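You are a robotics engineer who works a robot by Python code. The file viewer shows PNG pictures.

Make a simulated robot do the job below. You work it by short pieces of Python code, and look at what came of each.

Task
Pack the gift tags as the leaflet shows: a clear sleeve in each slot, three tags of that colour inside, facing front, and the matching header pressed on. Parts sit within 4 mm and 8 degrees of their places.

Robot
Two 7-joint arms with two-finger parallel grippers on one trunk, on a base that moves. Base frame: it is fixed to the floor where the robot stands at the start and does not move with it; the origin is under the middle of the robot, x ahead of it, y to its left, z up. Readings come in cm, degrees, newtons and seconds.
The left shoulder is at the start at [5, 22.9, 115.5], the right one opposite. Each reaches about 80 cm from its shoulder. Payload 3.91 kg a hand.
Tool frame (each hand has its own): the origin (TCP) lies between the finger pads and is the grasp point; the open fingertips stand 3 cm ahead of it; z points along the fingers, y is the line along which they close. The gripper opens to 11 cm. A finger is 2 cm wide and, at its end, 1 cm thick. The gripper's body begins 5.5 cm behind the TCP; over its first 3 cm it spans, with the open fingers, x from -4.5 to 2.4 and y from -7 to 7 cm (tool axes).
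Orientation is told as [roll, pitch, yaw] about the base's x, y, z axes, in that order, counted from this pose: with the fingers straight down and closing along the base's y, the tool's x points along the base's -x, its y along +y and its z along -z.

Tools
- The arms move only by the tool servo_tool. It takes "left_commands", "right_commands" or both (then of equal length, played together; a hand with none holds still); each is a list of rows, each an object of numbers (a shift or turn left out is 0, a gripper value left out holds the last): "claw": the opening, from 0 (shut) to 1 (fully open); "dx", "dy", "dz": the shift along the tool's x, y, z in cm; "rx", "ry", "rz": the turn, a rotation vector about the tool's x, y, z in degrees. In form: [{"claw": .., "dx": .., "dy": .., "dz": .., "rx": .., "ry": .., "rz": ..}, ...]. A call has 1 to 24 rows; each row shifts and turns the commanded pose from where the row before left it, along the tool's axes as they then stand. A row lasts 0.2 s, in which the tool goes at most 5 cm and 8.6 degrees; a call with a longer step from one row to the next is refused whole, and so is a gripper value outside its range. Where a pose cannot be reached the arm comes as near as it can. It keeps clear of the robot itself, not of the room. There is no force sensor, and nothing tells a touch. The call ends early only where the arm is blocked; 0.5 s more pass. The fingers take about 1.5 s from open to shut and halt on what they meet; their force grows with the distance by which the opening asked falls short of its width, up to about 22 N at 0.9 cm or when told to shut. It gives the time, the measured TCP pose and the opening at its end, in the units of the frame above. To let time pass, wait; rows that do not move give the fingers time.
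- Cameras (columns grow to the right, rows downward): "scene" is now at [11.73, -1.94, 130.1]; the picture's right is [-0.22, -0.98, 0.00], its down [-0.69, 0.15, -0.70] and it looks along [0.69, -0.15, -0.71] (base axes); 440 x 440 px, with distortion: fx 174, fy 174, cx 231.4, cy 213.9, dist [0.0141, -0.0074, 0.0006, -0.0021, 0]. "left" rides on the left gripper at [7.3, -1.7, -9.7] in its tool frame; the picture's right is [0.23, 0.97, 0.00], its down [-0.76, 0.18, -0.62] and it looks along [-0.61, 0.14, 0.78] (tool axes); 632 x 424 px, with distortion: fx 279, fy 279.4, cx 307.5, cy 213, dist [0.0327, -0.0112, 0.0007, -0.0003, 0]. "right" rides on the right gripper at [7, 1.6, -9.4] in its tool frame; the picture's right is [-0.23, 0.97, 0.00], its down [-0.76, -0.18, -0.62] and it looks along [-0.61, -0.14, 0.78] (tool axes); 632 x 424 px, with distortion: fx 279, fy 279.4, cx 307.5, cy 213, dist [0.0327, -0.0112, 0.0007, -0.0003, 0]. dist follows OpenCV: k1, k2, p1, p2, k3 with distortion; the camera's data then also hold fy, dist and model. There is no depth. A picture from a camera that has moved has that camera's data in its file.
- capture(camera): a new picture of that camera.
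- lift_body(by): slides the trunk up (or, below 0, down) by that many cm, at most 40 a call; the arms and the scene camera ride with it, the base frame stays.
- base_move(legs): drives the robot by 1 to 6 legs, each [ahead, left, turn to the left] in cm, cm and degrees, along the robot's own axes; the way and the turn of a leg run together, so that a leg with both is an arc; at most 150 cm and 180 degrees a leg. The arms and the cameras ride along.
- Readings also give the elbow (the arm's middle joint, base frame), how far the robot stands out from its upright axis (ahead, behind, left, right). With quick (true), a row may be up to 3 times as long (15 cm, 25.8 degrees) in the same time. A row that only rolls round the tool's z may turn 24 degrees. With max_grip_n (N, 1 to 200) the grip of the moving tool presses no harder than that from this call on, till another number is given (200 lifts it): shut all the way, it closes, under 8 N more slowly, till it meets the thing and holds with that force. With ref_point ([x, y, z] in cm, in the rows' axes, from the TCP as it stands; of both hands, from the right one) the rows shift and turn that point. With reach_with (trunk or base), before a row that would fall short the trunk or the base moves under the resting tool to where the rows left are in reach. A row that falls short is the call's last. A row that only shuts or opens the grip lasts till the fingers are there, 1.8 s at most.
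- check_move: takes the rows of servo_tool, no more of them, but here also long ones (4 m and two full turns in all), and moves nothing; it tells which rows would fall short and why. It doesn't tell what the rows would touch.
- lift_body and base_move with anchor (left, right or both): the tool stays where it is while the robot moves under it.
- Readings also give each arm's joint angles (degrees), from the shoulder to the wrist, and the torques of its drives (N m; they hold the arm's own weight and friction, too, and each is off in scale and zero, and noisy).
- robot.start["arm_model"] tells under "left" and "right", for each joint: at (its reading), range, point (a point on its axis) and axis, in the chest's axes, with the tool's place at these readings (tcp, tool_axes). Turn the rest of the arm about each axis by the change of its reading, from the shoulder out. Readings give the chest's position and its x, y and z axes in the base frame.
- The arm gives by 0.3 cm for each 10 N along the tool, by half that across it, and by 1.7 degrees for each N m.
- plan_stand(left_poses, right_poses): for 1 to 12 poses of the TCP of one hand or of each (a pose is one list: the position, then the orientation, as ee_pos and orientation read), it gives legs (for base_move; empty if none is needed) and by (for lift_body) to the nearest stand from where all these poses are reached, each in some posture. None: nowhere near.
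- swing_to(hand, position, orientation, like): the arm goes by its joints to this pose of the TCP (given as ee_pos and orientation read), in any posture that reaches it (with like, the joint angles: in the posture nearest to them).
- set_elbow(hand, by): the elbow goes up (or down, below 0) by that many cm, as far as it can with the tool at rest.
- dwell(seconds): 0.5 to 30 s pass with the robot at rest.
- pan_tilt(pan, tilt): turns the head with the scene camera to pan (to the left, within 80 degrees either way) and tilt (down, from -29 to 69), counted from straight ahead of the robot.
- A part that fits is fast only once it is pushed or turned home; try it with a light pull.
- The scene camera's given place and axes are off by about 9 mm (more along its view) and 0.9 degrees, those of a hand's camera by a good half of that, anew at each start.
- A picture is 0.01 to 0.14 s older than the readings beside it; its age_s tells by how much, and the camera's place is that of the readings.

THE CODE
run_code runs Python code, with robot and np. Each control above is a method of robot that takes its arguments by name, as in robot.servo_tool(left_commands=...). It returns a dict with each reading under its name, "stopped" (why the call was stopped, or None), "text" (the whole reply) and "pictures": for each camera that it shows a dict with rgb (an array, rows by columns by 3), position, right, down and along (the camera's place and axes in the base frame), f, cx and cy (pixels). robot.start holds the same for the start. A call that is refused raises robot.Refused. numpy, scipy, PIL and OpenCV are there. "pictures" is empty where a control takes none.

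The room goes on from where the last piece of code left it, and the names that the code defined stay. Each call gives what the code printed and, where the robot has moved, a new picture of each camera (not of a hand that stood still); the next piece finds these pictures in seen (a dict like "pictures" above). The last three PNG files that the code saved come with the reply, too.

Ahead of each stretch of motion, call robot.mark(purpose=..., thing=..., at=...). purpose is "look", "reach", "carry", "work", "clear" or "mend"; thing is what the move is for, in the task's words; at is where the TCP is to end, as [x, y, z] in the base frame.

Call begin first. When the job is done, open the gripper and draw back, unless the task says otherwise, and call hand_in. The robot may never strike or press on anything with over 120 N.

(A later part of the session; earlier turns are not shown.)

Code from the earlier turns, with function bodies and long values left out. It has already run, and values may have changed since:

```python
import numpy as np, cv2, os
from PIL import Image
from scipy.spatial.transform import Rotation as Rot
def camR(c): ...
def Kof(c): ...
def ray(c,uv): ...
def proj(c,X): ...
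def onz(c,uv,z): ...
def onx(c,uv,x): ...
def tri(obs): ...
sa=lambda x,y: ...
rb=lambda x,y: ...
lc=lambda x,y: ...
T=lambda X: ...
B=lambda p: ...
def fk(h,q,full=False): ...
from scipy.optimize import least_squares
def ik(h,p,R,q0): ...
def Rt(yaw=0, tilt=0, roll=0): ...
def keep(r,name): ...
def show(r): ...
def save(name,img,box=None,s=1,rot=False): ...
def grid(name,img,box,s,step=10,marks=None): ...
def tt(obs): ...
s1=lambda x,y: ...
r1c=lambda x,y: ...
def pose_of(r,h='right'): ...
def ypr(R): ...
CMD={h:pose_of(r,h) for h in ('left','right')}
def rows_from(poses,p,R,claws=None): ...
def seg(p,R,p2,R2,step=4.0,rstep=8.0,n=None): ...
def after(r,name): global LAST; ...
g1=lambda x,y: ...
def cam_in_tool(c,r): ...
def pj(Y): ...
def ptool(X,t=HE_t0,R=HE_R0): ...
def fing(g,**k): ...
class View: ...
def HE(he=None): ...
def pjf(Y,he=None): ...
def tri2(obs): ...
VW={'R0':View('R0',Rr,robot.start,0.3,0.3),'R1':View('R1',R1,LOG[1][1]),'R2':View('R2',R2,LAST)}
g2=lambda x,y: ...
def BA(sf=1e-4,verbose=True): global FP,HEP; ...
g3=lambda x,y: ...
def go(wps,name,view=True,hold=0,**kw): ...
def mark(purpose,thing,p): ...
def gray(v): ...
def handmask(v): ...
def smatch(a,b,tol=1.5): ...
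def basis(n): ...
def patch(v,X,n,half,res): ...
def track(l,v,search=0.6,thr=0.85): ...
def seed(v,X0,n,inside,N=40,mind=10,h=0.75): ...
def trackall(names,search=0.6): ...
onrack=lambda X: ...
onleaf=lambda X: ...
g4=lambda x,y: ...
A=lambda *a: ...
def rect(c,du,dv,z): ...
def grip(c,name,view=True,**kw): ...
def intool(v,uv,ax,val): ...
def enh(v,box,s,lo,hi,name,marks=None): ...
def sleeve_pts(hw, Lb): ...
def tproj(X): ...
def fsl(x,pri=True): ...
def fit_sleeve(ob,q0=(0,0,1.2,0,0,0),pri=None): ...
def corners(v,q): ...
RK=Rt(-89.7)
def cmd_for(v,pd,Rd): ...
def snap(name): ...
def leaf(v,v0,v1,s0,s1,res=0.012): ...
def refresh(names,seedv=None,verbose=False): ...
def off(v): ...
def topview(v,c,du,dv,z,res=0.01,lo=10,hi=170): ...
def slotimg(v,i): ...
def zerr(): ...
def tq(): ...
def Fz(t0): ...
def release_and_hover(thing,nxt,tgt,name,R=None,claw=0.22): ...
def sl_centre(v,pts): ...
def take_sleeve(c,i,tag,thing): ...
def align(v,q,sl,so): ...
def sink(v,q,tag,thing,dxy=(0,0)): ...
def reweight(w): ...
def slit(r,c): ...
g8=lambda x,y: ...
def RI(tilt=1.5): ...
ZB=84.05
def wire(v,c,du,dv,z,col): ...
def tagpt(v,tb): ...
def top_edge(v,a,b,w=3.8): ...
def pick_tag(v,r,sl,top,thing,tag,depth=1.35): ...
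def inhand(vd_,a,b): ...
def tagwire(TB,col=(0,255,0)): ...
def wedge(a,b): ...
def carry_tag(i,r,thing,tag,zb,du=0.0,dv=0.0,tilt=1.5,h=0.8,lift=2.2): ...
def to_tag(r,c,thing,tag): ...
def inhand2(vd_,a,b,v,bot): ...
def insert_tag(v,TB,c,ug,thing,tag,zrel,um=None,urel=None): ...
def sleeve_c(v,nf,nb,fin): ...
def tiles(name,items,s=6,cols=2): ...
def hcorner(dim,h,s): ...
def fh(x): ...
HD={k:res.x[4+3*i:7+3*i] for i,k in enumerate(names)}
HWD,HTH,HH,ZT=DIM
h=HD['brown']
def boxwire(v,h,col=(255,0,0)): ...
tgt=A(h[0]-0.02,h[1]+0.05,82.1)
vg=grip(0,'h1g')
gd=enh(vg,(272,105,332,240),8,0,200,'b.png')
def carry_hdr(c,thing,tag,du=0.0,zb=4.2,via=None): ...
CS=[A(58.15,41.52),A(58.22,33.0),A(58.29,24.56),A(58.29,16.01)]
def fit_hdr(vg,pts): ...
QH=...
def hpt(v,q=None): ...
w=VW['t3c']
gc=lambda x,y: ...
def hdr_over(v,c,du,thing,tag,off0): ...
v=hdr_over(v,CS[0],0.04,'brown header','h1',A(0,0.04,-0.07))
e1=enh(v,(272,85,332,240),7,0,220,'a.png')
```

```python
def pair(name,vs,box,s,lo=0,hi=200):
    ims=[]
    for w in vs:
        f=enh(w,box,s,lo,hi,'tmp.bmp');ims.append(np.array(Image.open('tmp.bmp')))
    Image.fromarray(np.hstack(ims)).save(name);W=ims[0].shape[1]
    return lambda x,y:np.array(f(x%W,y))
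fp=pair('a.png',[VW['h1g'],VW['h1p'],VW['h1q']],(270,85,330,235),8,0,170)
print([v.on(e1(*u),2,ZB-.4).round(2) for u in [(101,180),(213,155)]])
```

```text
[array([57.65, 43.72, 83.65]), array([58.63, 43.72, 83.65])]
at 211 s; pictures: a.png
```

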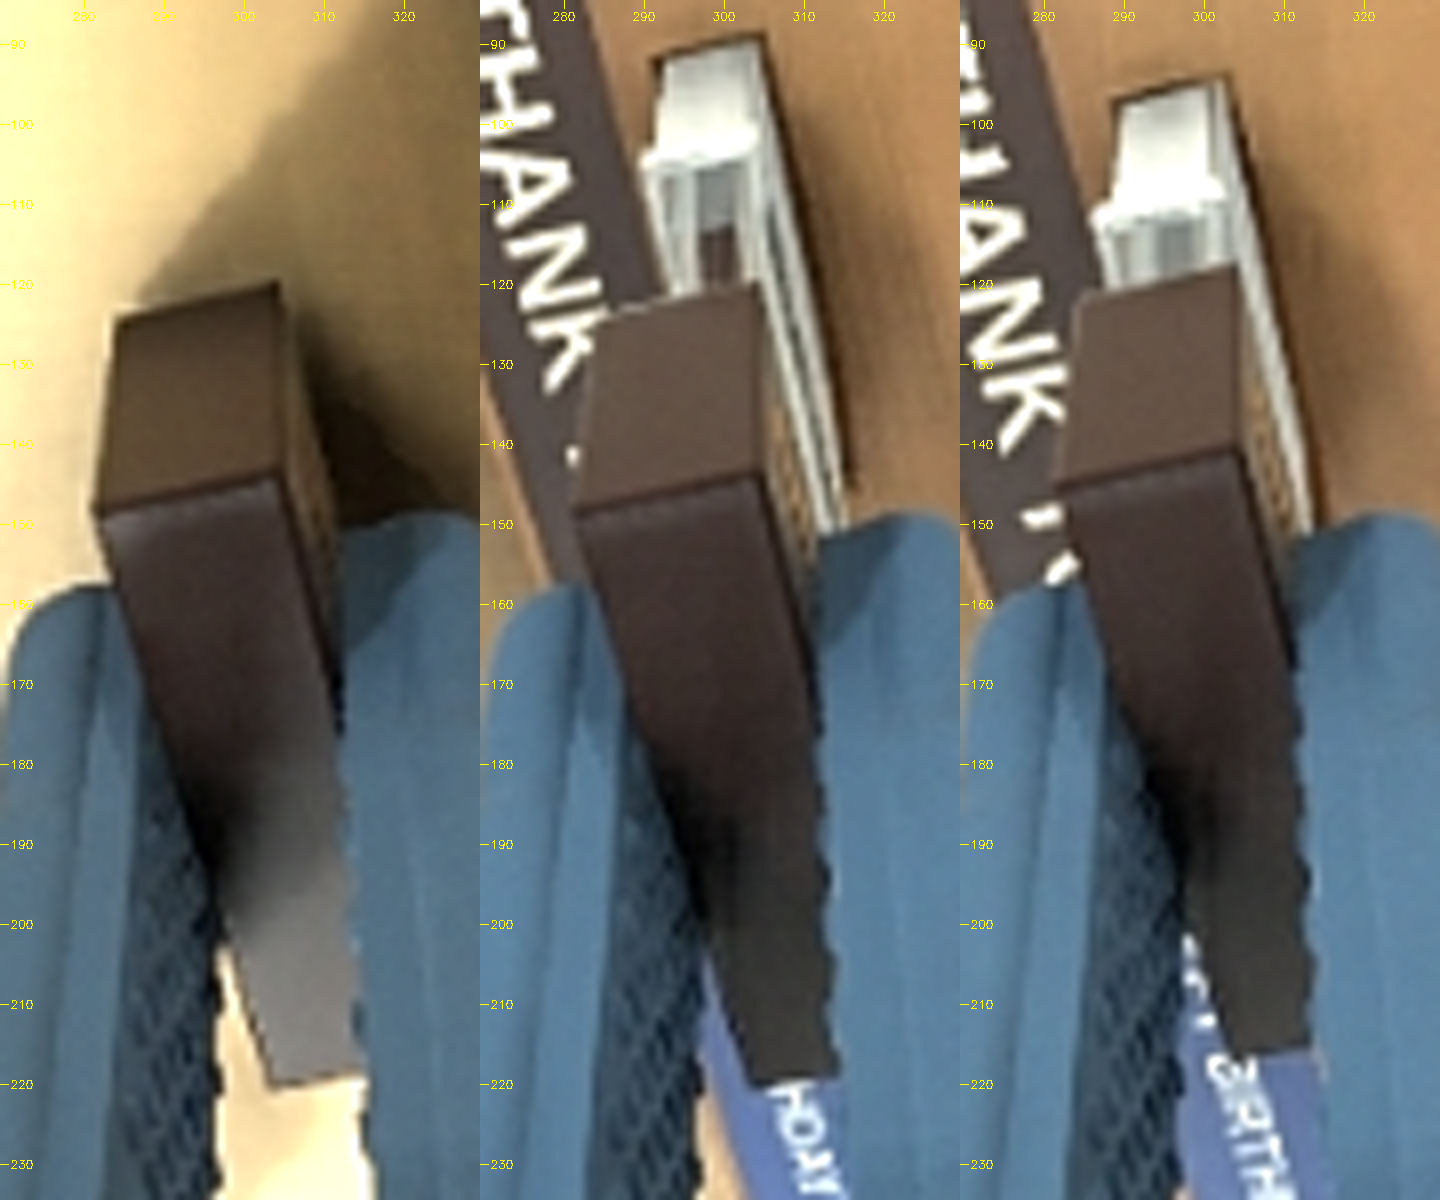

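```python
def fit_hdr2(pts,q0,sz=0.5,sa=3):
    def f(q):
        Rq=Rot.from_rotvec(q[3:],degrees=True).as_matrix();out=[]
        for s,uv in pts: out+=list((tproj(q[:3]+Rq@A(s[0]*HWD/2,s[1]*HTH/2,-s[2]*HH))[0]-uv)/.3)
        return np.r_[out,(q[2]-q0[2])/sz,(q[4]-q0[4])/sa,q[3]/1,q[5]/1,q[1]/.05]
    res=least_squares(f,q0);print('header',res.x.round(2),'sd',np.sqrt(np.diag(np.linalg.inv(res.jac.T@res.jac))).round(2),'res',(res.fun*.3).round(1));return res.x
SS=[(1,-1,0),(1,1,0),(1,-1,1),(1,1,1),(-1,-1,1)]
qa=fit_hdr2(list(zip(SS,[fp(116,320),fp(279,281),fp(93,514),fp(281,470),fp(269,1089)])),QH)
qb=fit_hdr2(list(zip(SS[1:],[fp(759,281),fp(573,512),fp(761,470),fp(749,1089)])),QH)
qc=fit_hdr2(list(zip(SS,[fp(1083,297),fp(1239,261),fp(1056,486),fp(1240,450),fp(1233,1058)])),QH)
print(hpt(v,qc).round(2))
for n in ('h1g','h1p','h1q'): print(n,VW[n].r['right_joint torques'],VW[n].r['right_finger_gap'])
```

```text
header [ 0.02 -0.03  4.28  0.13  0.21  0.23] sd [0.03 0.02 0.05 0.28 0.27 0.23] res [ 0.2 -0.2 -0.2  0.1 -0.  -0.2 -0.   0.2  0.1  0.1  0.   0.   0.   0.1
 -0.2]
header [ 0.03 -0.02  4.27 -0.06  0.19  0.29] sd [0.03 0.02 0.05 0.34 0.32 0.24] res [ 0.  -0.  -0.  -0.1  0.   0.1  0.1  0.   0.   0.  -0.   0.1 -0.1]
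header [ 0.05  0.01  4.6  -0.32  0.59  0.01] sd [0.03 0.02 0.05 0.28 0.27 0.23] res [-0.1  0.   0.1 -0.  -0.   0.3  0.1 -0.3 -0.1 -0.   0.2  0.  -0.1  0.
  0. ]
[58.21 41.37 85.24]
h1g [5.55, 1.37, 5.19, 0.67, 0.0, -0.08, -0.1] 1.1
h1p [14.66, 1.17, 6.74, -1.02, -0.06, -0.15, -0.07] 1.09
h1q [13.54, 0.8, 5.99, -1.35, -0.13, -0.15, -0.1] 1.09
at 211 s; pictures: none, as the robot has not moved
```

```python
QH=qc.copy();QH[2]-=0.03;QH[0]+=0.01;QH[1]=-0.01
d=A(*CS[0],85.4)-hpt(v);print(d.round(2))
v=go([dict(p=CMD['right'][0]+d,n=2)],'h1r');refresh(['h1r']);print(hpt(v).round(2))
fp=pair('a.png',[VW['h1q'],v],(270,85,330,235),8,0,190)
```

```text
[-0.05  0.14  0.13]
h1r t 211.4 stopped None | pos [58.2  41.44 89.79] ori [  0.2   0.  -89.5] gap 1.09 | err [ 0.01 -0.19 -0.19] [ 0.  -0.2  0.2]
   q [91.1, 3.6, -103.2, 81.5, -87.2, 77.2, 10.1] elbow [ 61.58  12.38 115.54] chest z 115.27 tq [14.69, 0.37, 6.56, -1.85, 0.11, -0.01, -0.16]
h1r landmarks 14 tool [58.2  41.4  89.84] [  0.19   0.   -89.51]
[58.21 41.45 85.27]
at 211 s; pictures: scene, a.png
```

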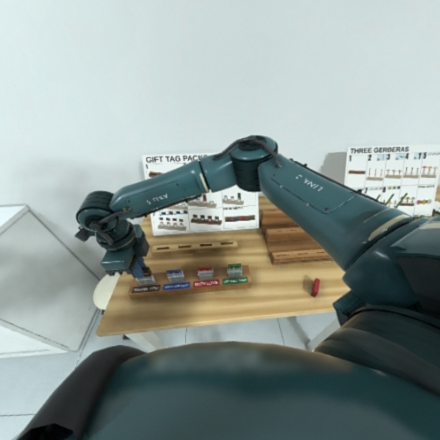

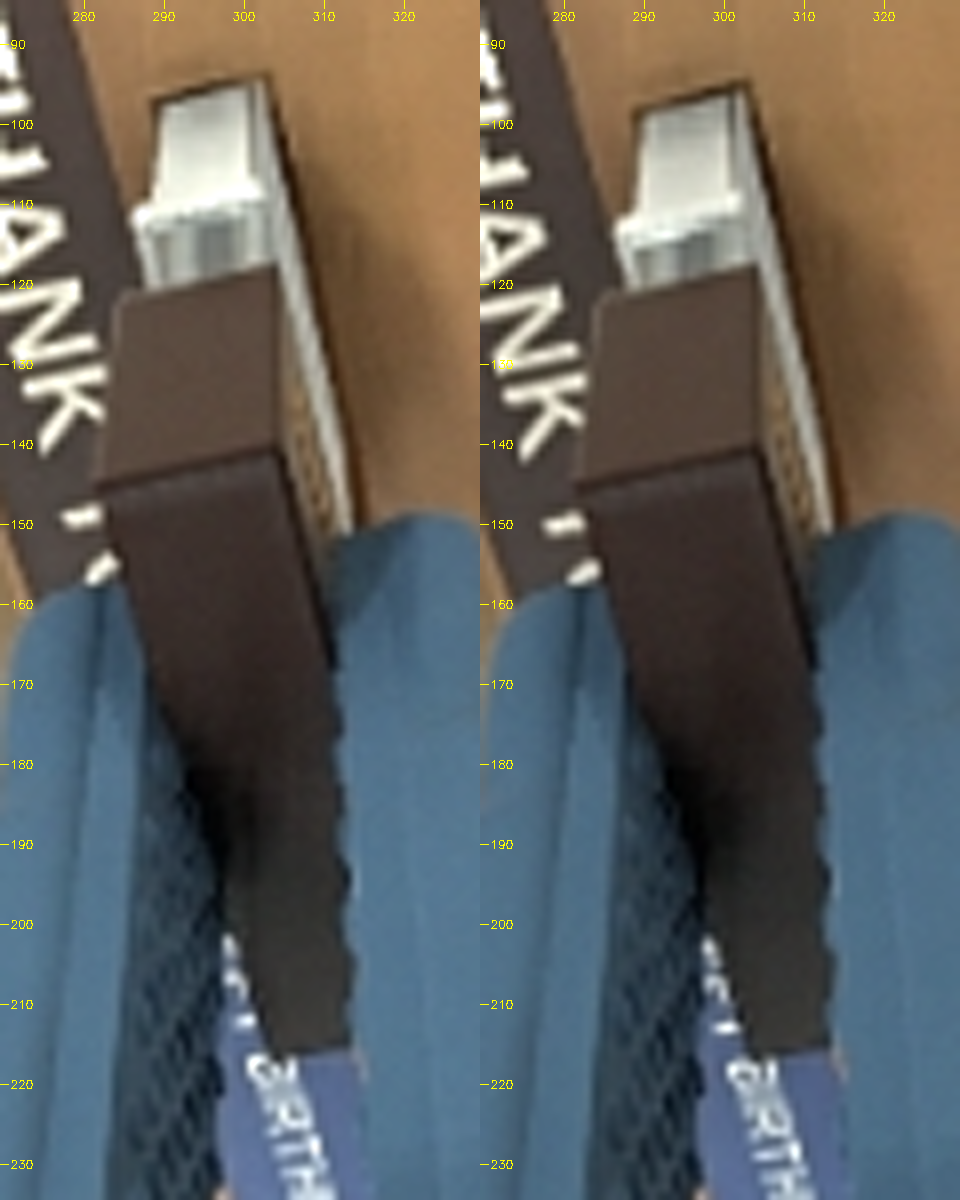

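```python
def bead_c(v,nf,nb):
    a=np.array([v.on(u,2,ZB-.4) for u in (nf,nb)]);c=a.mean(0)[:2]-A(0,2.2);print('bead',a.round(2).tolist(),'centre',c.round(2));return c
bead_c(VW['h1q'],fp(133,206),fp(262,177))
c=bead_c(v,fp(614,218),fp(742,188))
d=A(*c,0)-hpt(v)*A(1,1,0);print(d.round(2));assert np.abs(d).max()<0.15
p0=CMD['right'][0]+d;t0=tq();z0=zerr()
mark('work','brown header',(c[0],c[1],88.6))
v=go([dict(p=p0,n=1),dict(p=p0+A(0,0,-0.55),n=2)],'h1i');refresh(['h1i']);print(hpt(v).round(2),'F',Fz(t0),zerr()-z0)
fp=pair('a.png',[VW['h1r'],v],(270,85,330,235),8,0,190)
```

```text
bead [[57.66, 43.72, 83.65], [58.65, 43.72, 83.65]] centre [58.15 41.52]
bead [[57.65, 43.71, 83.65], [58.64, 43.71, 83.65]] centre [58.15 41.51]
[-0.06  0.06  0.  ]
h1i t 212.2 stopped None | pos [57.98 41.52 89.61] ori [  0.4   0.  -89.5] gap 1.09 | err [-0.16 -0.17  0.18] [ 0.  -0.4  0.2]
   q [90.9, 3.3, -103.4, 81.4, -87.4, 77.0, 10.2] elbow [ 61.5   12.44 115.21] chest z 115.29 tq [11.02, 0.83, 4.01, -1.29, -0.08, -0.19, -0.1]
h1i landmarks 12 tool [58.07 41.56 89.7 ] [ 4.100e-01  1.000e-02 -8.948e+01]
[58.09 41.62 85.13] F 8.98463178924966 0.36999999999999034
at 212 s; pictures: scene, a.png
```

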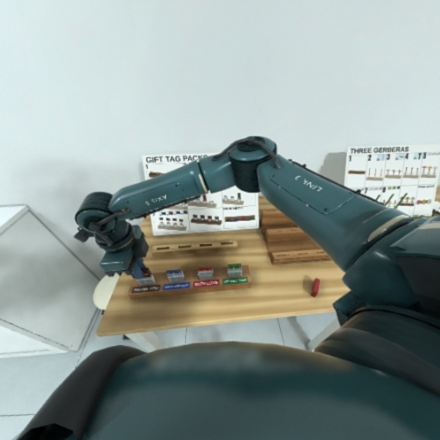

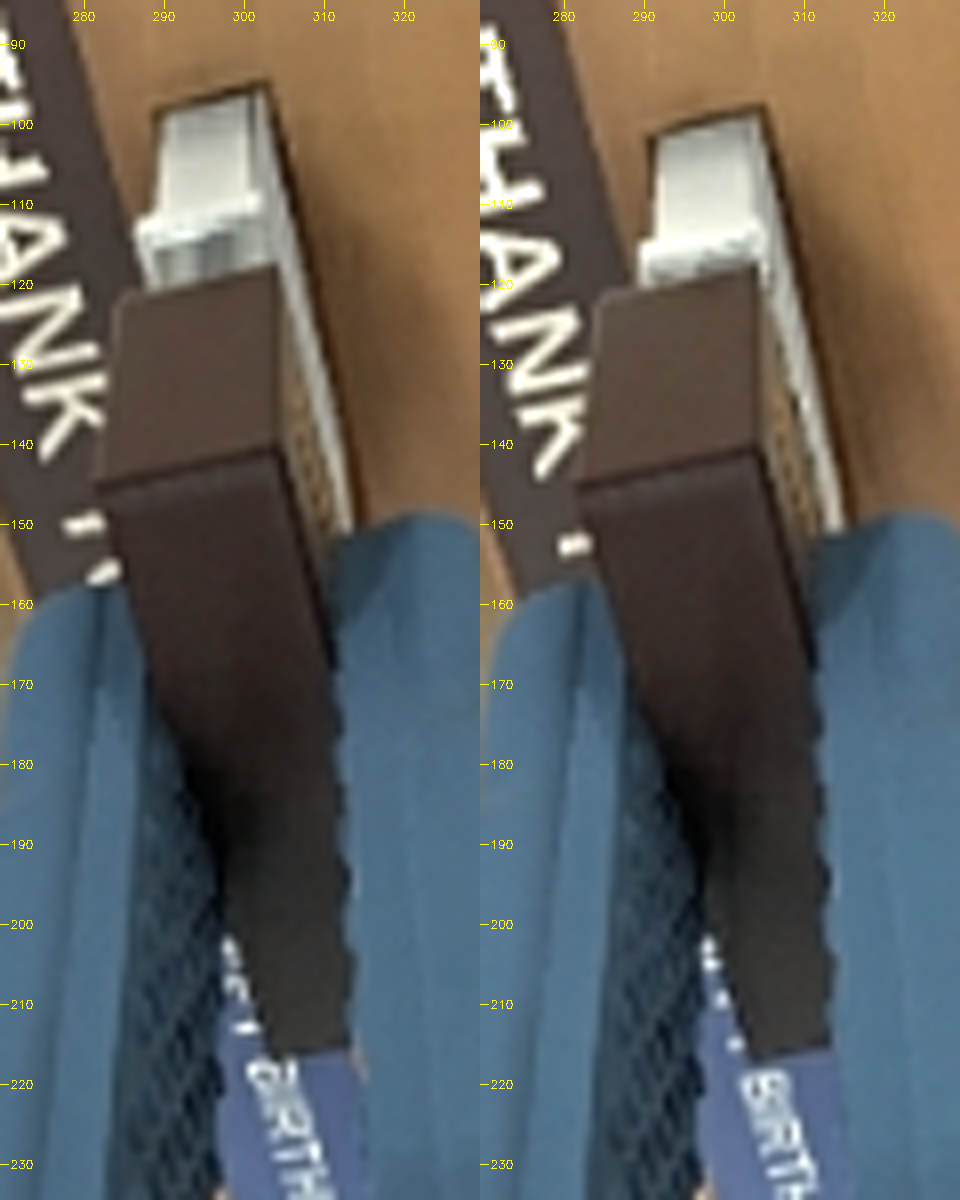

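```python
c=bead_c(v,fp(638,243),fp(761,213))
qd=fit_hdr2(list(zip(SS,[fp(603,297),fp(758,264),fp(577,487),fp(759,451),fp(751,1063)])),QH)
print(hpt(v,qd).round(2))
fp=pair('a.png',[VW['h1q'],VW['h1r'],v],(280,92,318,130),12,0,255)
```

```text
bead [[57.68, 43.7, 83.65], [58.64, 43.72, 83.65]] centre [58.16 41.51]
header [ 0.05 -0.    4.55 -0.24  0.4   0.2 ] sd [0.03 0.02 0.05 0.28 0.27 0.23] res [-0.2  0.2  0.2 -0.1 -0.2  0.3  0.2 -0.2 -0.1 -0.1 -0.  -0.  -0.1  0.1
 -0. ]
[58.1  41.62 85.16]
at 212 s; pictures: a.png
```

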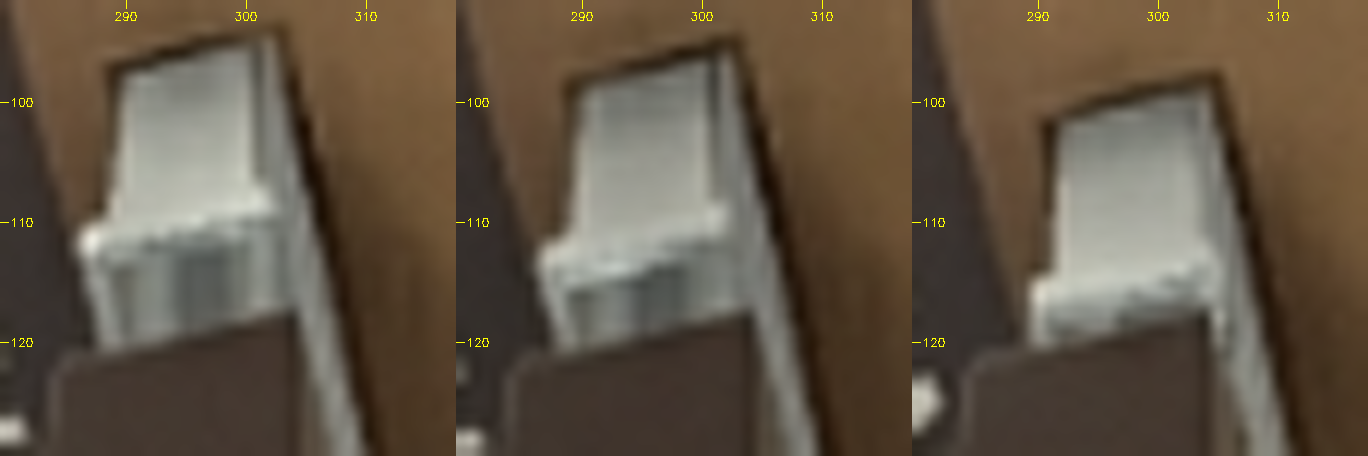

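```python
QH[2]=4.55
p0=CMD['right'][0]
v=go([dict(p=p0+A(0.02,-0.03,0.28),n=1),dict(p=p0+A(0.05,-0.09,0.28),n=1)],'h1s');refresh(['h1s']);print(hpt(v).round(2),'F',Fz(t0),zerr()-z0)
fp=pair('a.png',[VW['h1i'],v],(270,85,330,235),8,0,190)
```

```text
h1s t 212.8 stopped None | pos [58.1  41.61 89.59] ori [  0.2   0.1 -89.5] gap 1.09 | err [-0.08  0.01 -0.12] [ 0.1 -0.2  0.2]
   q [90.8, 3.5, -103.4, 81.6, -87.4, 76.9, 10.1] elbow [ 61.4   12.19 115.13] chest z 115.26 tq [13.73, 1.12, 6.7, -1.0, -0.02, -0.13, -0.14]
h1s landmarks 12 tool [58.17 41.47 89.66] [ 2.60e-01  4.00e-02 -8.95e+01]
[58.18 41.53 85.11] F 1.401107436336802 0.06999999999999318
at 213 s; pictures: scene, a.png
```

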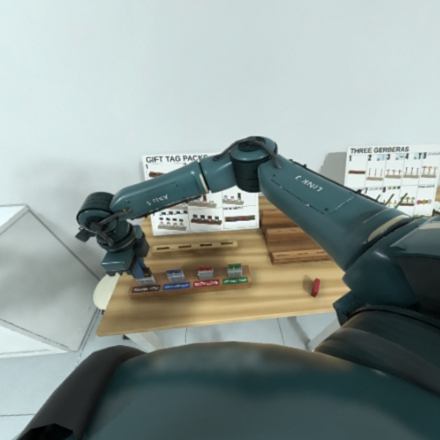

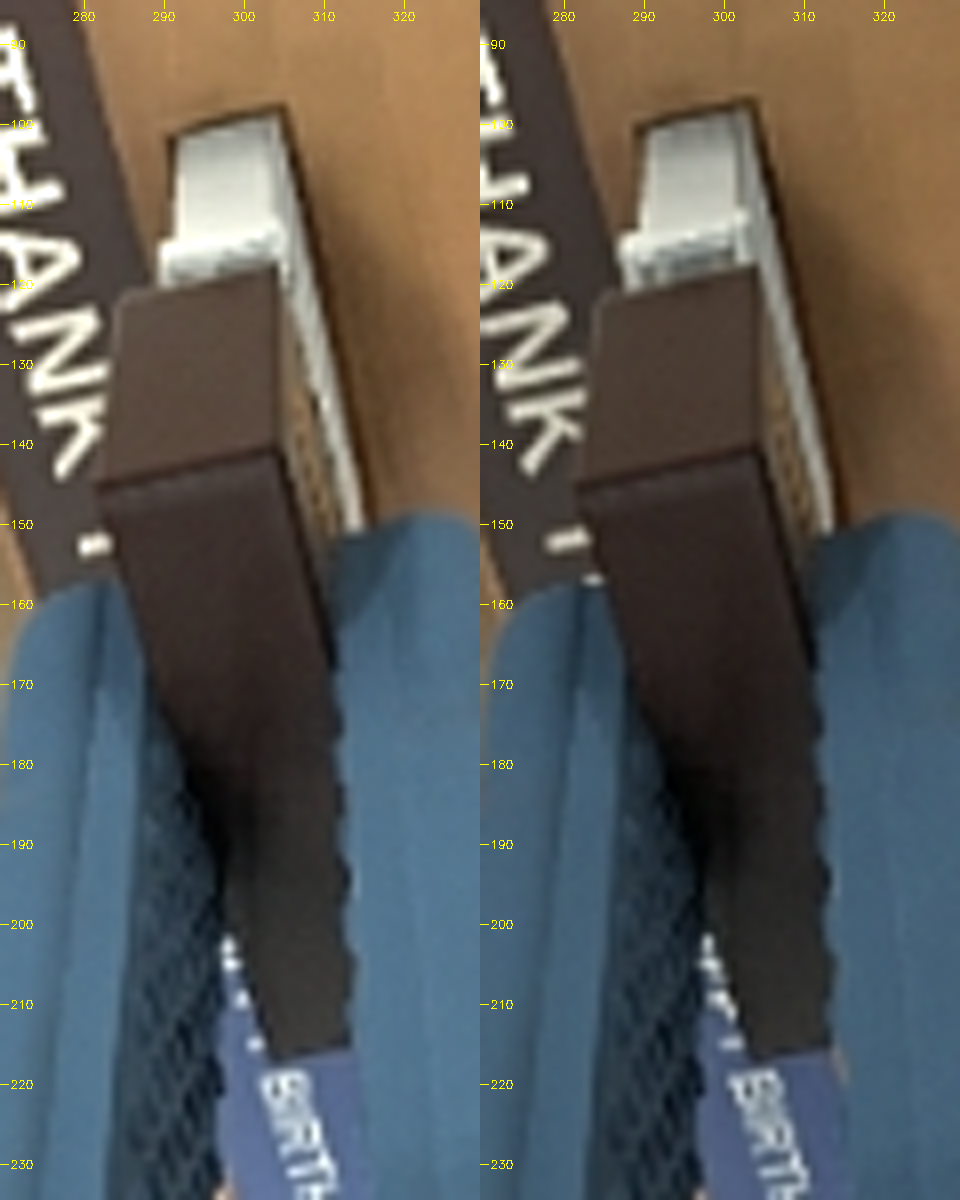

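```python
c=bead_c(v,fp(617,234),fp(747,206))
p0=CMD['right'][0]
v=go([dict(p=p0+A(0,0,-0.5),n=2)],'h1t');refresh(['h1t']);print(hpt(v).round(2),'F',Fz(t0),zerr()-z0)
fp=pair('a.png',[VW['h1s'],v],(270,85,330,235),8,0,190)
```

```text
bead [[57.64, 43.73, 83.65], [58.64, 43.72, 83.65]] centre [58.14 41.52]
h1t t 213.5 stopped None | pos [58.15 41.48 89.14] ori [  0.2   0.1 -89.5] gap 1.09 | err [-0.03 -0.12 -0.07] [ 0.1 -0.2  0.2]
   q [90.5, 3.5, -103.7, 81.4, -87.7, 76.6, 10.1] elbow [ 61.63  12.46 115.16] chest z 115.27 tq [13.56, 0.83, 6.29, -1.43, -0.06, -0.18, -0.18]
h1t landmarks 11 tool [58.17 41.42 89.25] [ 2.600e-01  4.000e-02 -8.949e+01]
[58.19 41.48 84.7 ] F 2.1495962426879784 0.11999999999999034
at 214 s; pictures: scene, right, a.png
```

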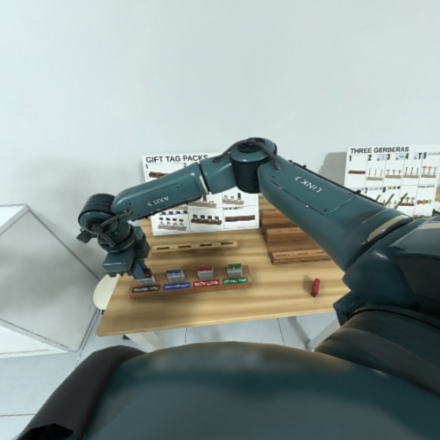

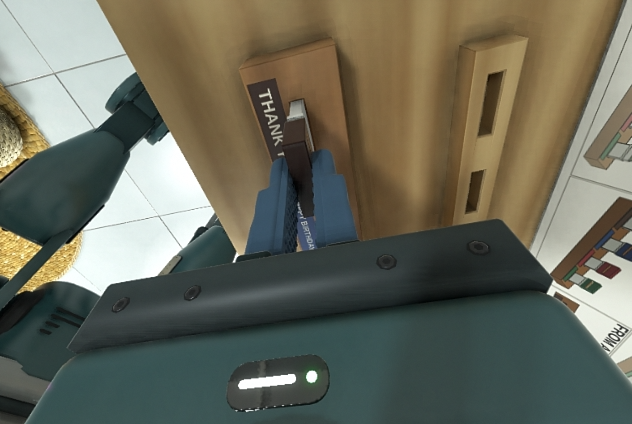

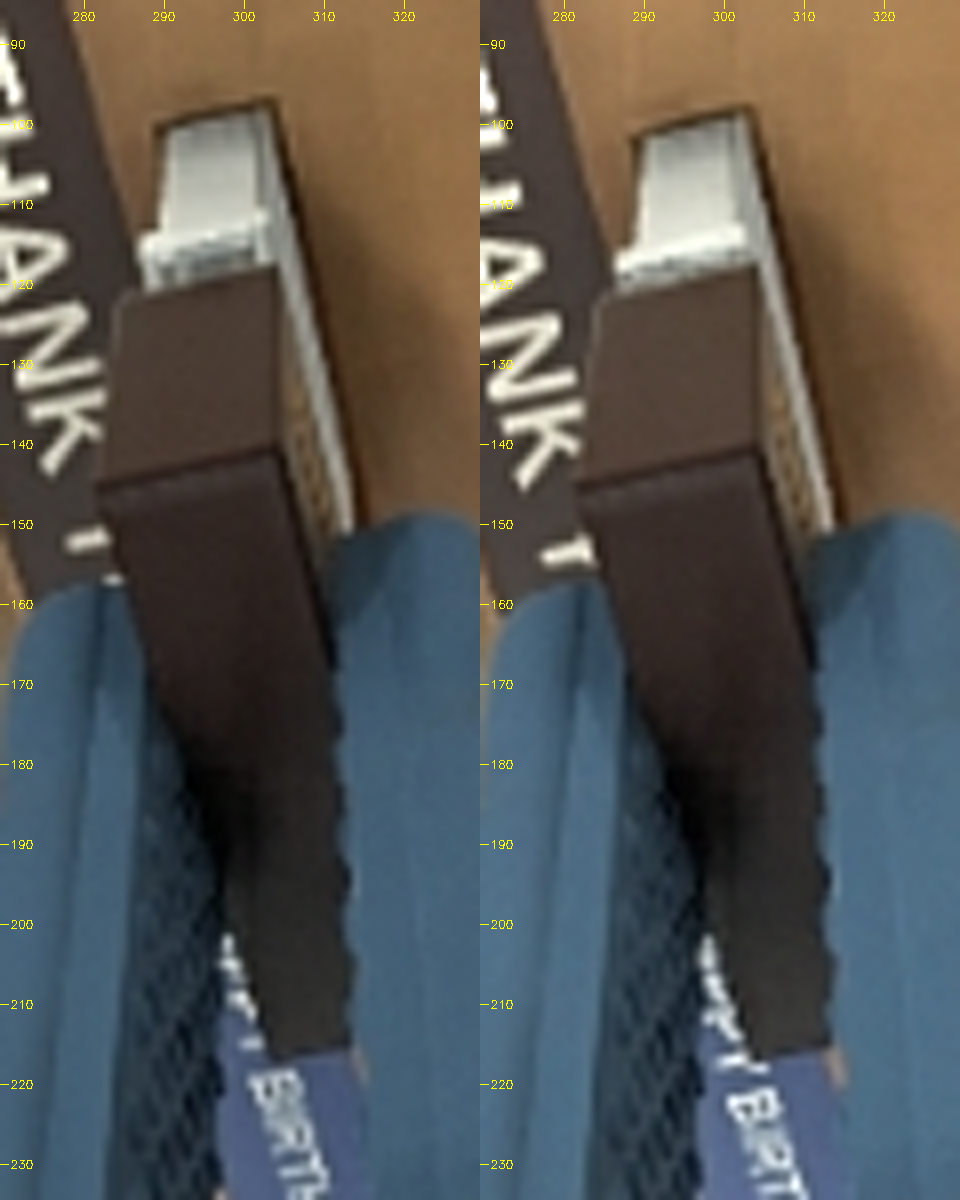

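```python
p0=CMD['right'][0]
v=go([dict(p=p0+A(0,0,-1.25),n=4)],'h1u',hold=1);refresh(['h1u']);print(hpt(v).round(2),'F',Fz(t0),zerr()-z0)
fp=pair('a.png',[VW['h1t'],v],(270,85,330,235),8,0,190)
```

```text
h1u t 214.6 stopped None | pos [58.16 41.44 88.59] ori [  0.4   0.1 -89.4] gap 1.09 | err [-0.02 -0.16  0.63] [ 0.1 -0.4  0.3]
   q [89.7, 3.2, -104.1, 80.9, -88.3, 76.1, 10.0] elbow [ 61.44  12.67 114.59] chest z 115.35 tq [9.2, -0.65, 2.64, -1.17, -0.1, -0.55, -0.14]
h1u landmarks 10 tool [58.14 41.42 88.61] [  0.4    0.1  -89.48]
[58.16 41.49 84.06] F 13.583903860210148 0.8199999999999932
at 215 s; pictures: scene, right, a.png
```

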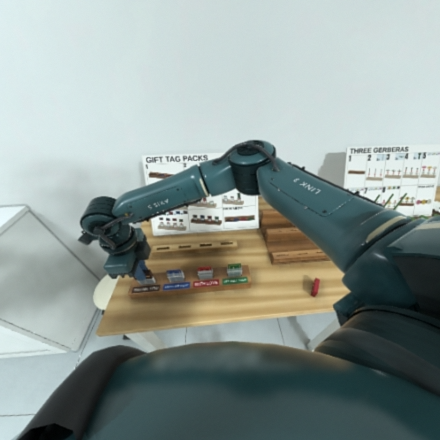

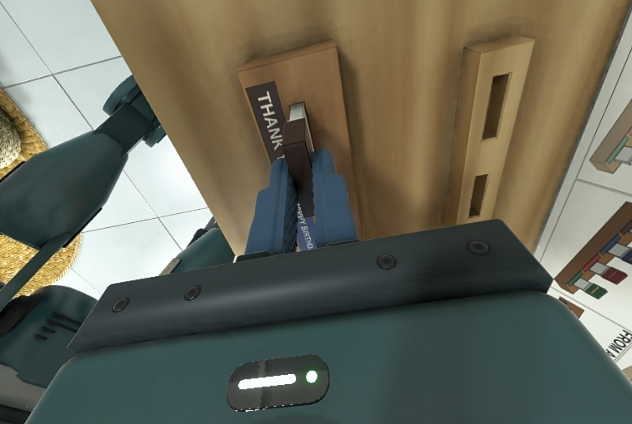

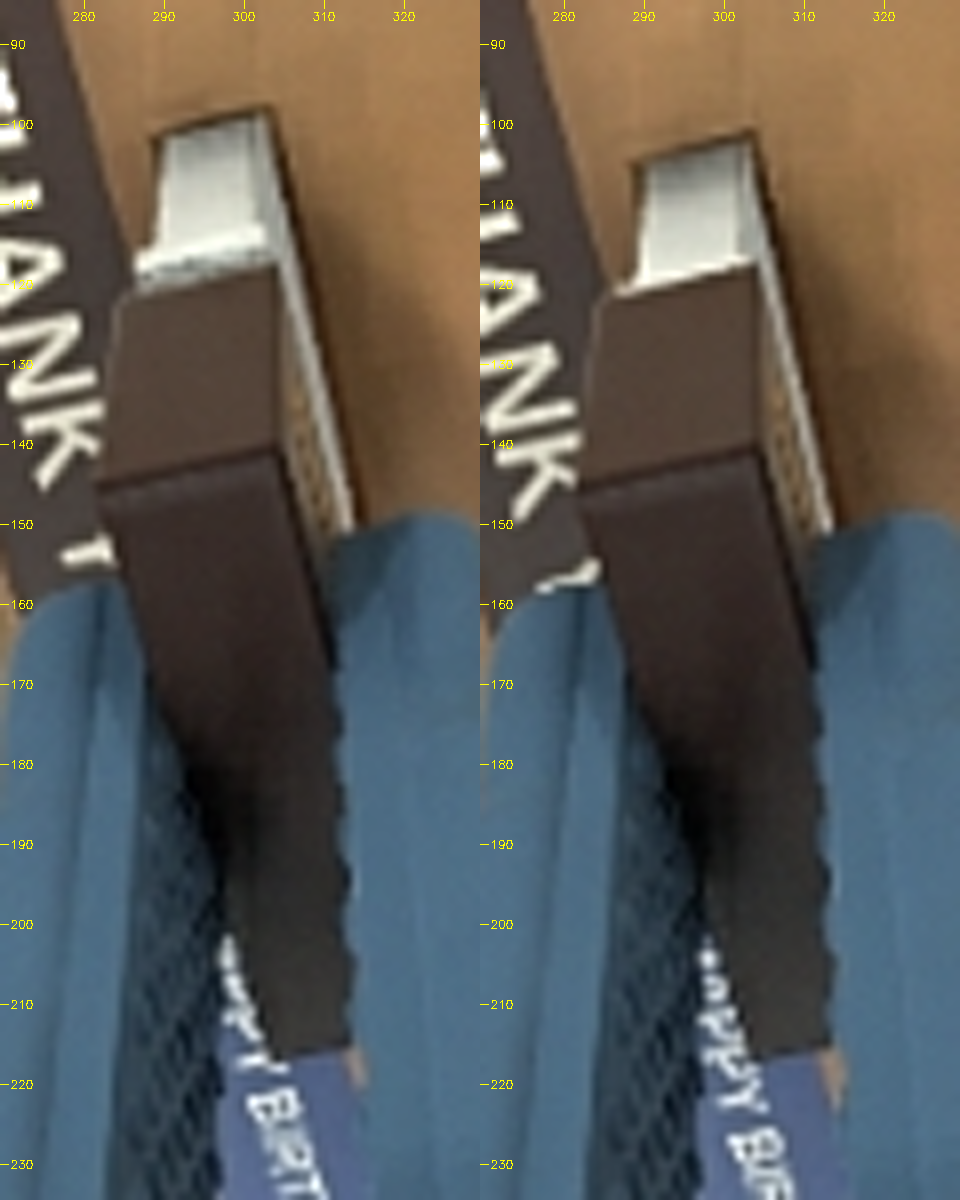

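```python
p0=CMD['right'][0]
mark('work','brown header',(58.15,41.45,89.1))
v=go([dict(p=p0+A(0,0,1.3),n=3)],'h1v');refresh(['h1v']);print(hpt(v).round(2),'F',Fz(t0),zerr()-z0)
fp=pair('a.png',[VW['h1u'],v],(270,85,330,235),8,0,190)
```

```text
h1v t 215.6 stopped None | pos [58.07 41.62 89.11] ori [  0.3   0.  -89.6] gap 1.09 | err [-0.11  0.01 -0.15] [ 0.  -0.3  0.1]
   q [91.4, 3.2, -104.8, 81.5, -86.7, 75.7, 10.2] elbow [ 61.43  12.5  115.32] chest z 115.32 tq [14.46, 0.46, 6.59, -1.38, 0.09, -0.03, -0.16]
h1v landmarks 11 tool [58.13 41.46 89.16] [ 2.90e-01  1.00e-02 -8.95e+01]
[58.14 41.52 84.61] F 0.37165339082630766 0.03999999999999204
at 216 s; pictures: scene, right, a.png
```

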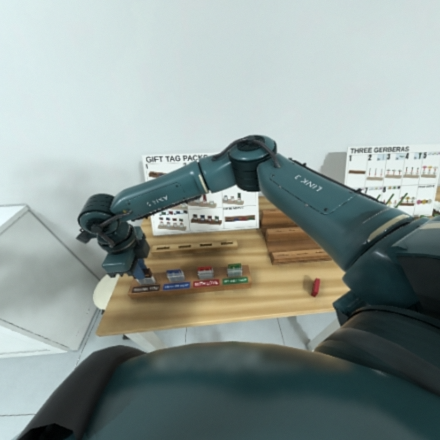

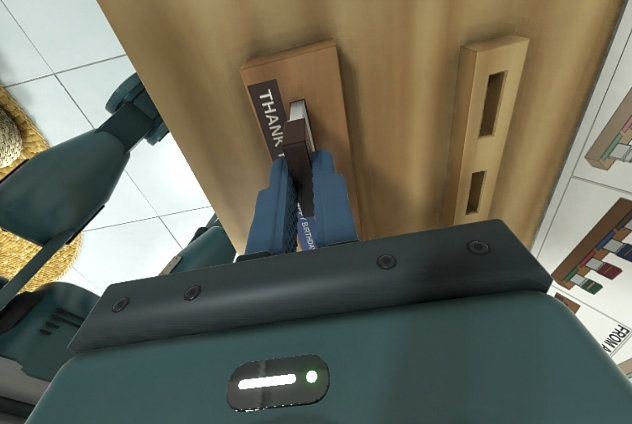

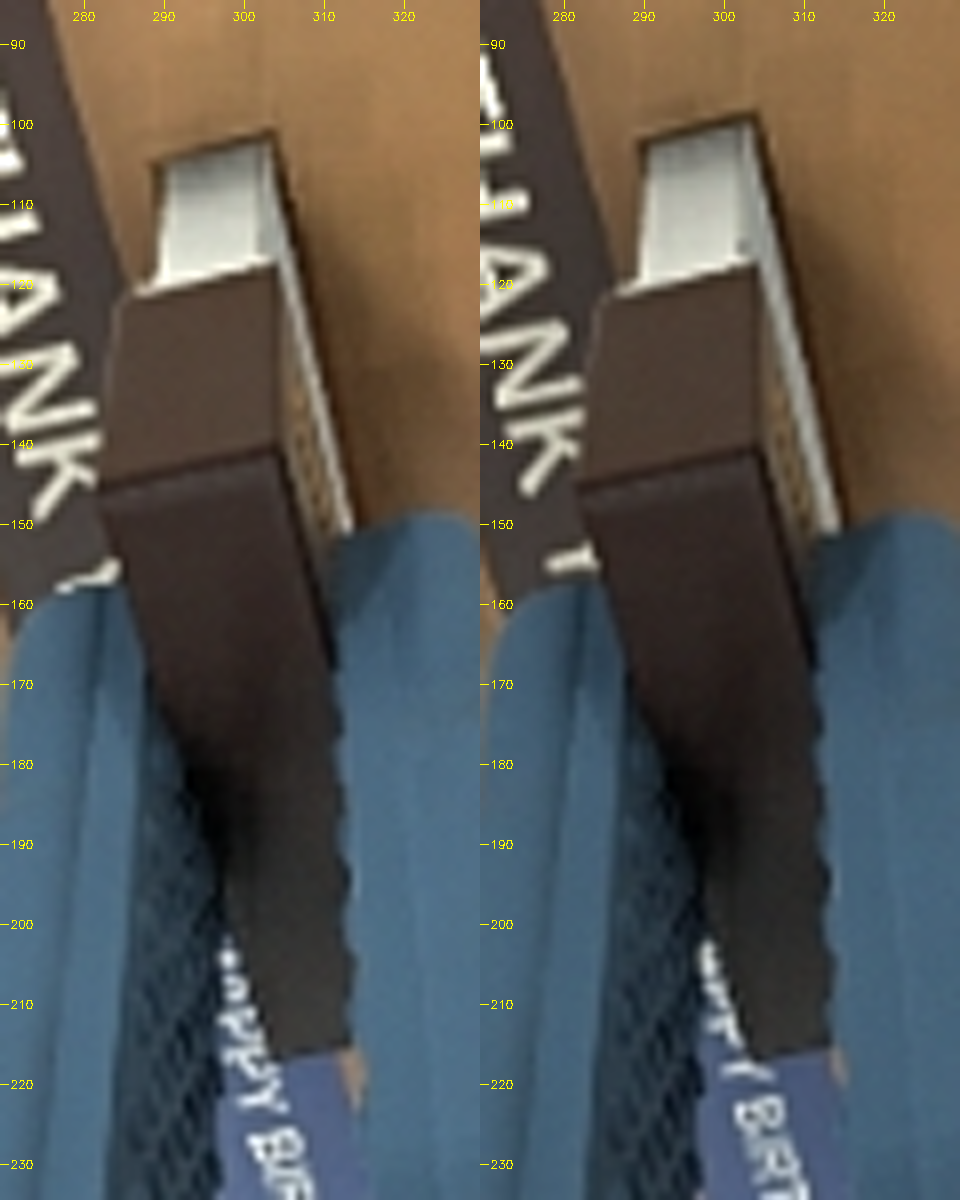

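```python
def set_down_and_clear(thing,tag,dz):
    p0=CMD['right'][0]
    go([dict(p=p0+A(0,0,dz),n=2)],tag+'w',view=False);print('F',Fz(t0))
    mark('clear',thing,(p0[0],p0[1],91.6))
    grip(0.22,tag+'o',view=False)
    v=go([dict(p=A(p0[0],p0[1],91.6),step=1.6)],tag+'c');refresh([tag+'c']);return v
v=set_down_and_clear('brown header','h1',-0.62)
e1=enh(v,(272,80,332,215),8,0,200,'b.png',marks=[wire(v,CS[0],HTH,HWD,ZB+HH,(255,0,0))])
def plan(wps):
    p,R=CMD['right'];poses=[];p0,R0_=p,R
    for w in wps:
        p2=np.array(w.get('p',p),float);R2_=w.get('R',R);poses+=seg(p,R,p2,R2_,step=w.get('step',4.0),rstep=w.get('rstep',8.0),n=w.get('n'));p,R=p2,R2_
    return robot.check_move(right_commands=rows_from(poses,p0,R0_))['text']
h=HD['red'];tgt=A(h[0],h[1],ZT+HH+3+1.3)
wp=[dict(p=(57.5,38,91.8)),dict(p=(55,9,91.5),R=Rt(-55),step=4.8),dict(p=tgt+A(0.2,1.0,2),R=Rt(h[2]),step=4.5),dict(p=tgt,n=2)]
txt=plan(wp);print(txt)
if 'every row' in txt:
    mark('reach','red header',tgt)
    v=go(wp,'h3h');e1=enh(v,(262,85,342,215),8,0,200,'a.png',marks=boxwire(v,h))
```

```text
h1w t 216.3 stopped None | pos [58.16 41.42 88.68] ori [  0.3   0.  -89.6] gap 1.09 | err [-0.03 -0.18  0.04] [ 0.  -0.3  0.1]
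   q [90.8, 3.1, -105.1, 81.1, -87.1, 75.3, 10.1] elbow [ 61.34  12.61 115.13] chest z 115.32 tq [14.26, 0.32, 6.31, -1.29, 0.04, -0.12, -0.14]
F 1.040889942945115
h1o t 216.9 stopped None | pos [58.14 41.42 88.68] ori [  0.3   0.  -89.6] gap 2.39 | err [-0.05 -0.18  0.04] [ 0.  -0.3  0.1]
   q [90.8, 3.1, -105.1, 81.1, -87.1, 75.3, 10.1] elbow [ 61.34  12.61 115.13] chest z 115.32 tq [14.6, 0.85, 6.49, -1.59, 0.01, -0.05, -0.16]
h1c t 217.8 stopped None | pos [58.15 41.32 91.56] ori [  0.3   0.  -89.6] gap 2.39 | err [-0.04 -0.28 -0.04] [ 0.  -0.3  0.1]
   q [93.5, 3.8, -103.0, 82.5, -85.0, 77.9, 10.2] elbow [ 61.51  12.26 116.82] chest z 115.32 tq [14.93, 0.78, 7.02, -1.82, 0.07, 0.03, -0.11]
h1c landmarks 22 tool [58.12 41.39 91.55] [ 2.800e-01  3.000e-02 -8.948e+01]
right hand would fall short: row 10 (row 10: joint 4 at its end (1 is at the shoulder); short by 1.1 cm and 1.0 degrees; another posture of the arm reaches the last pose; with reach_with the robot looks for a place from which the rows are in reach)
at 218 s; pictures: scene, right, b.png
```

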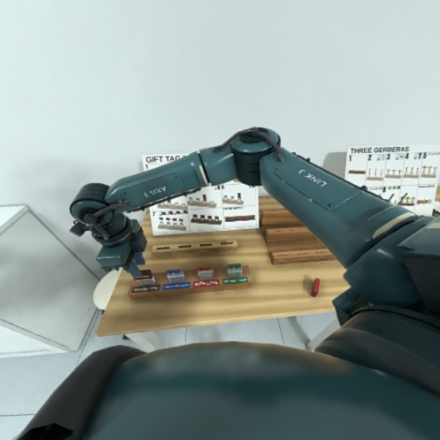

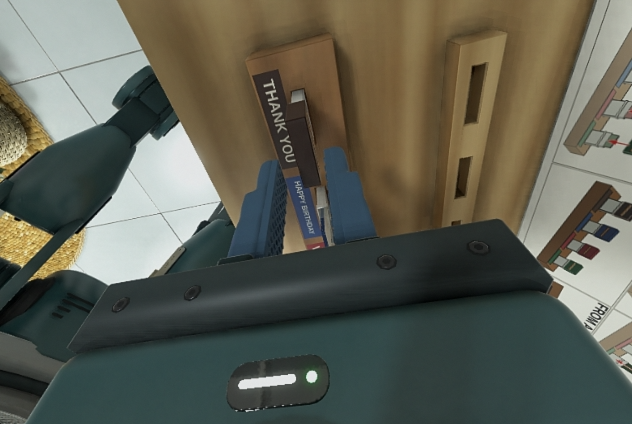

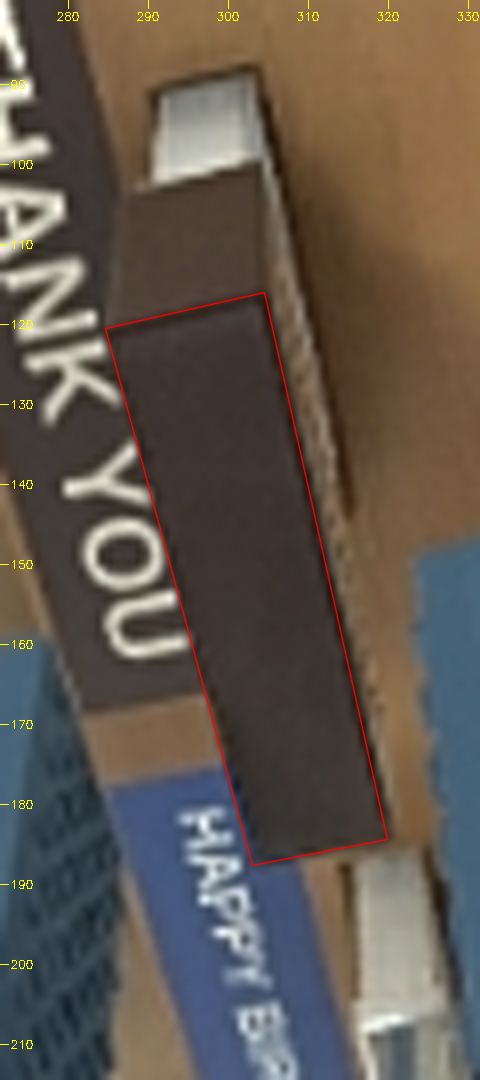

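```python
wp=[dict(p=(58.3,38,91.8)),dict(p=(58.5,10,91.5),R=Rt(-60),step=4.8),dict(p=(57.5,-1.5,89),R=Rt(-40),step=4.5),dict(p=tgt+A(0.7,0.5,1.3),R=Rt(h[2]),step=4),dict(p=tgt,n=2)]
txt=plan(wp+[dict(p=tgt+A(0,0,-3.1))]);print(txt)
if 'every row' in txt:
    mark('reach','red header',tgt)
    v=go(wp,'h3h');e1=enh(v,(262,85,342,215),8,0,200,'a.png',marks=boxwire(v,h))
```

```text
every row is in reach
h3h t 220.9 stopped None | pos [52.99 -7.77 85.1 ] ori [  0.1   0.  -32.6] gap 2.39 | err [-0.1  -0.1  -0.08] [ 0.08 -0.05 -0.07]
   q [94.8, 111.0, -123.4, 140.5, -114.1, 73.4, -90.8] elbow [ 35.69 -30.84 113.19] chest z 115.35 tq [0.91, 0.45, 4.45, 0.96, -0.1, -0.15, -0.09]
at 221 s; pictures: scene, right, a.png
```

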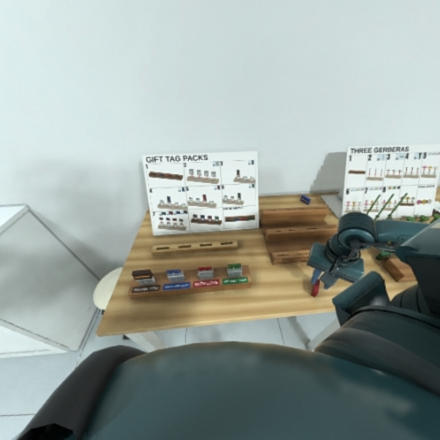

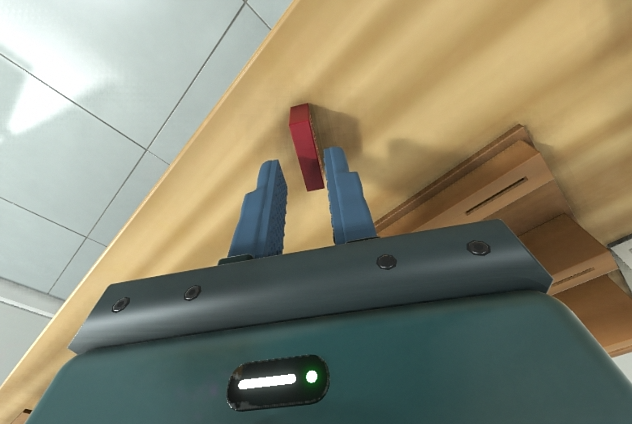

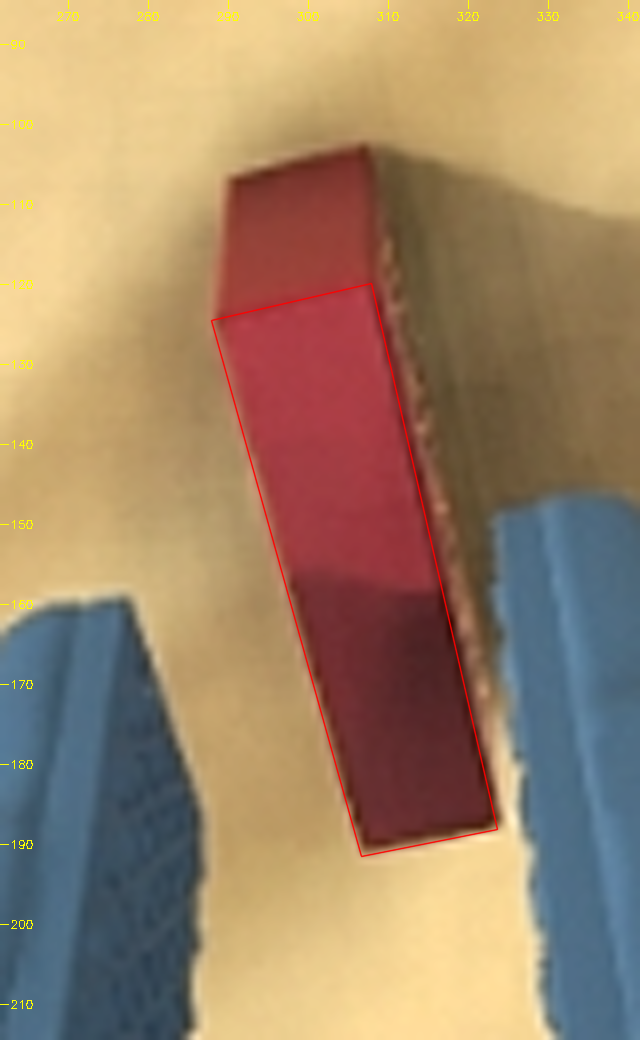

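```python
tgt=A(h[0]+0.02,h[1]+0.02,82.1)
mark('reach','red header',tgt)
vd_=go([dict(p=tgt-0.5*off(v),step=1.4)],'h3d')
vg=grip(0,'h3g')
gd=enh(vg,(272,105,332,240),8,0,200,'b.png')
v=carry_hdr(CS[2],'red header','h3',du=-0.05,via=[dict(p=(57.5,-2,89.5),R=Rt(-45),step=4),dict(p=(58.5,8,93.0),R=Rt(-68),step=4.5)])
e1=enh(v,(272,75,332,240),7,0,220,'a.png')
```

```text
h3d t 221.8 stopped None | pos [53.29 -7.74 81.96] ori [  0.1   0.  -32.6] gap 2.39 | err [ 0.11 -0.17 -0.19] [ 0.08 -0.05 -0.07]
   q [89.3, 105.8, -126.0, 137.0, -118.4, 65.7, -87.0] elbow [ 38.19 -30.42 114.17] chest z 115.36 tq [1.99, 1.31, 4.25, 0.94, 0.02, -0.11, -0.19]
h3g t 222.6 stopped None | pos [53.26 -7.8  82.17] ori [  0.1   0.  -32.4] gap 1.1 | err [ 0.09 -0.23  0.02] [ 0.08 -0.05  0.13]
   q [89.3, 105.9, -125.8, 137.1, -118.3, 65.9, -87.4] elbow [ 38.19 -30.42 114.17] chest z 115.37 tq [1.77, 0.21, 3.84, 1.38, -0.01, -0.1, -0.15]
h3p t 225.7 stopped None | pos [58.22 24.32 91.44] ori [ -0.1   0.  -89.7] gap 1.09 | err [-0.02 -0.24 -0.06] [-0.   0.1  0. ]
   q [95.3, 35.4, -104.5, 117.0, -91.3, 77.9, 14.0] elbow [ 63.55  -4.61 116.9 ] chest z 114.89 tq [12.26, 0.84, 6.3, -0.68, -0.03, -0.22, -0.16]
h3p landmarks 11 tool [58.23 24.35 91.44] [-9.000e-02  2.000e-02 -8.976e+01]
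at 226 s; pictures: scene, right, b.png, a.png
```

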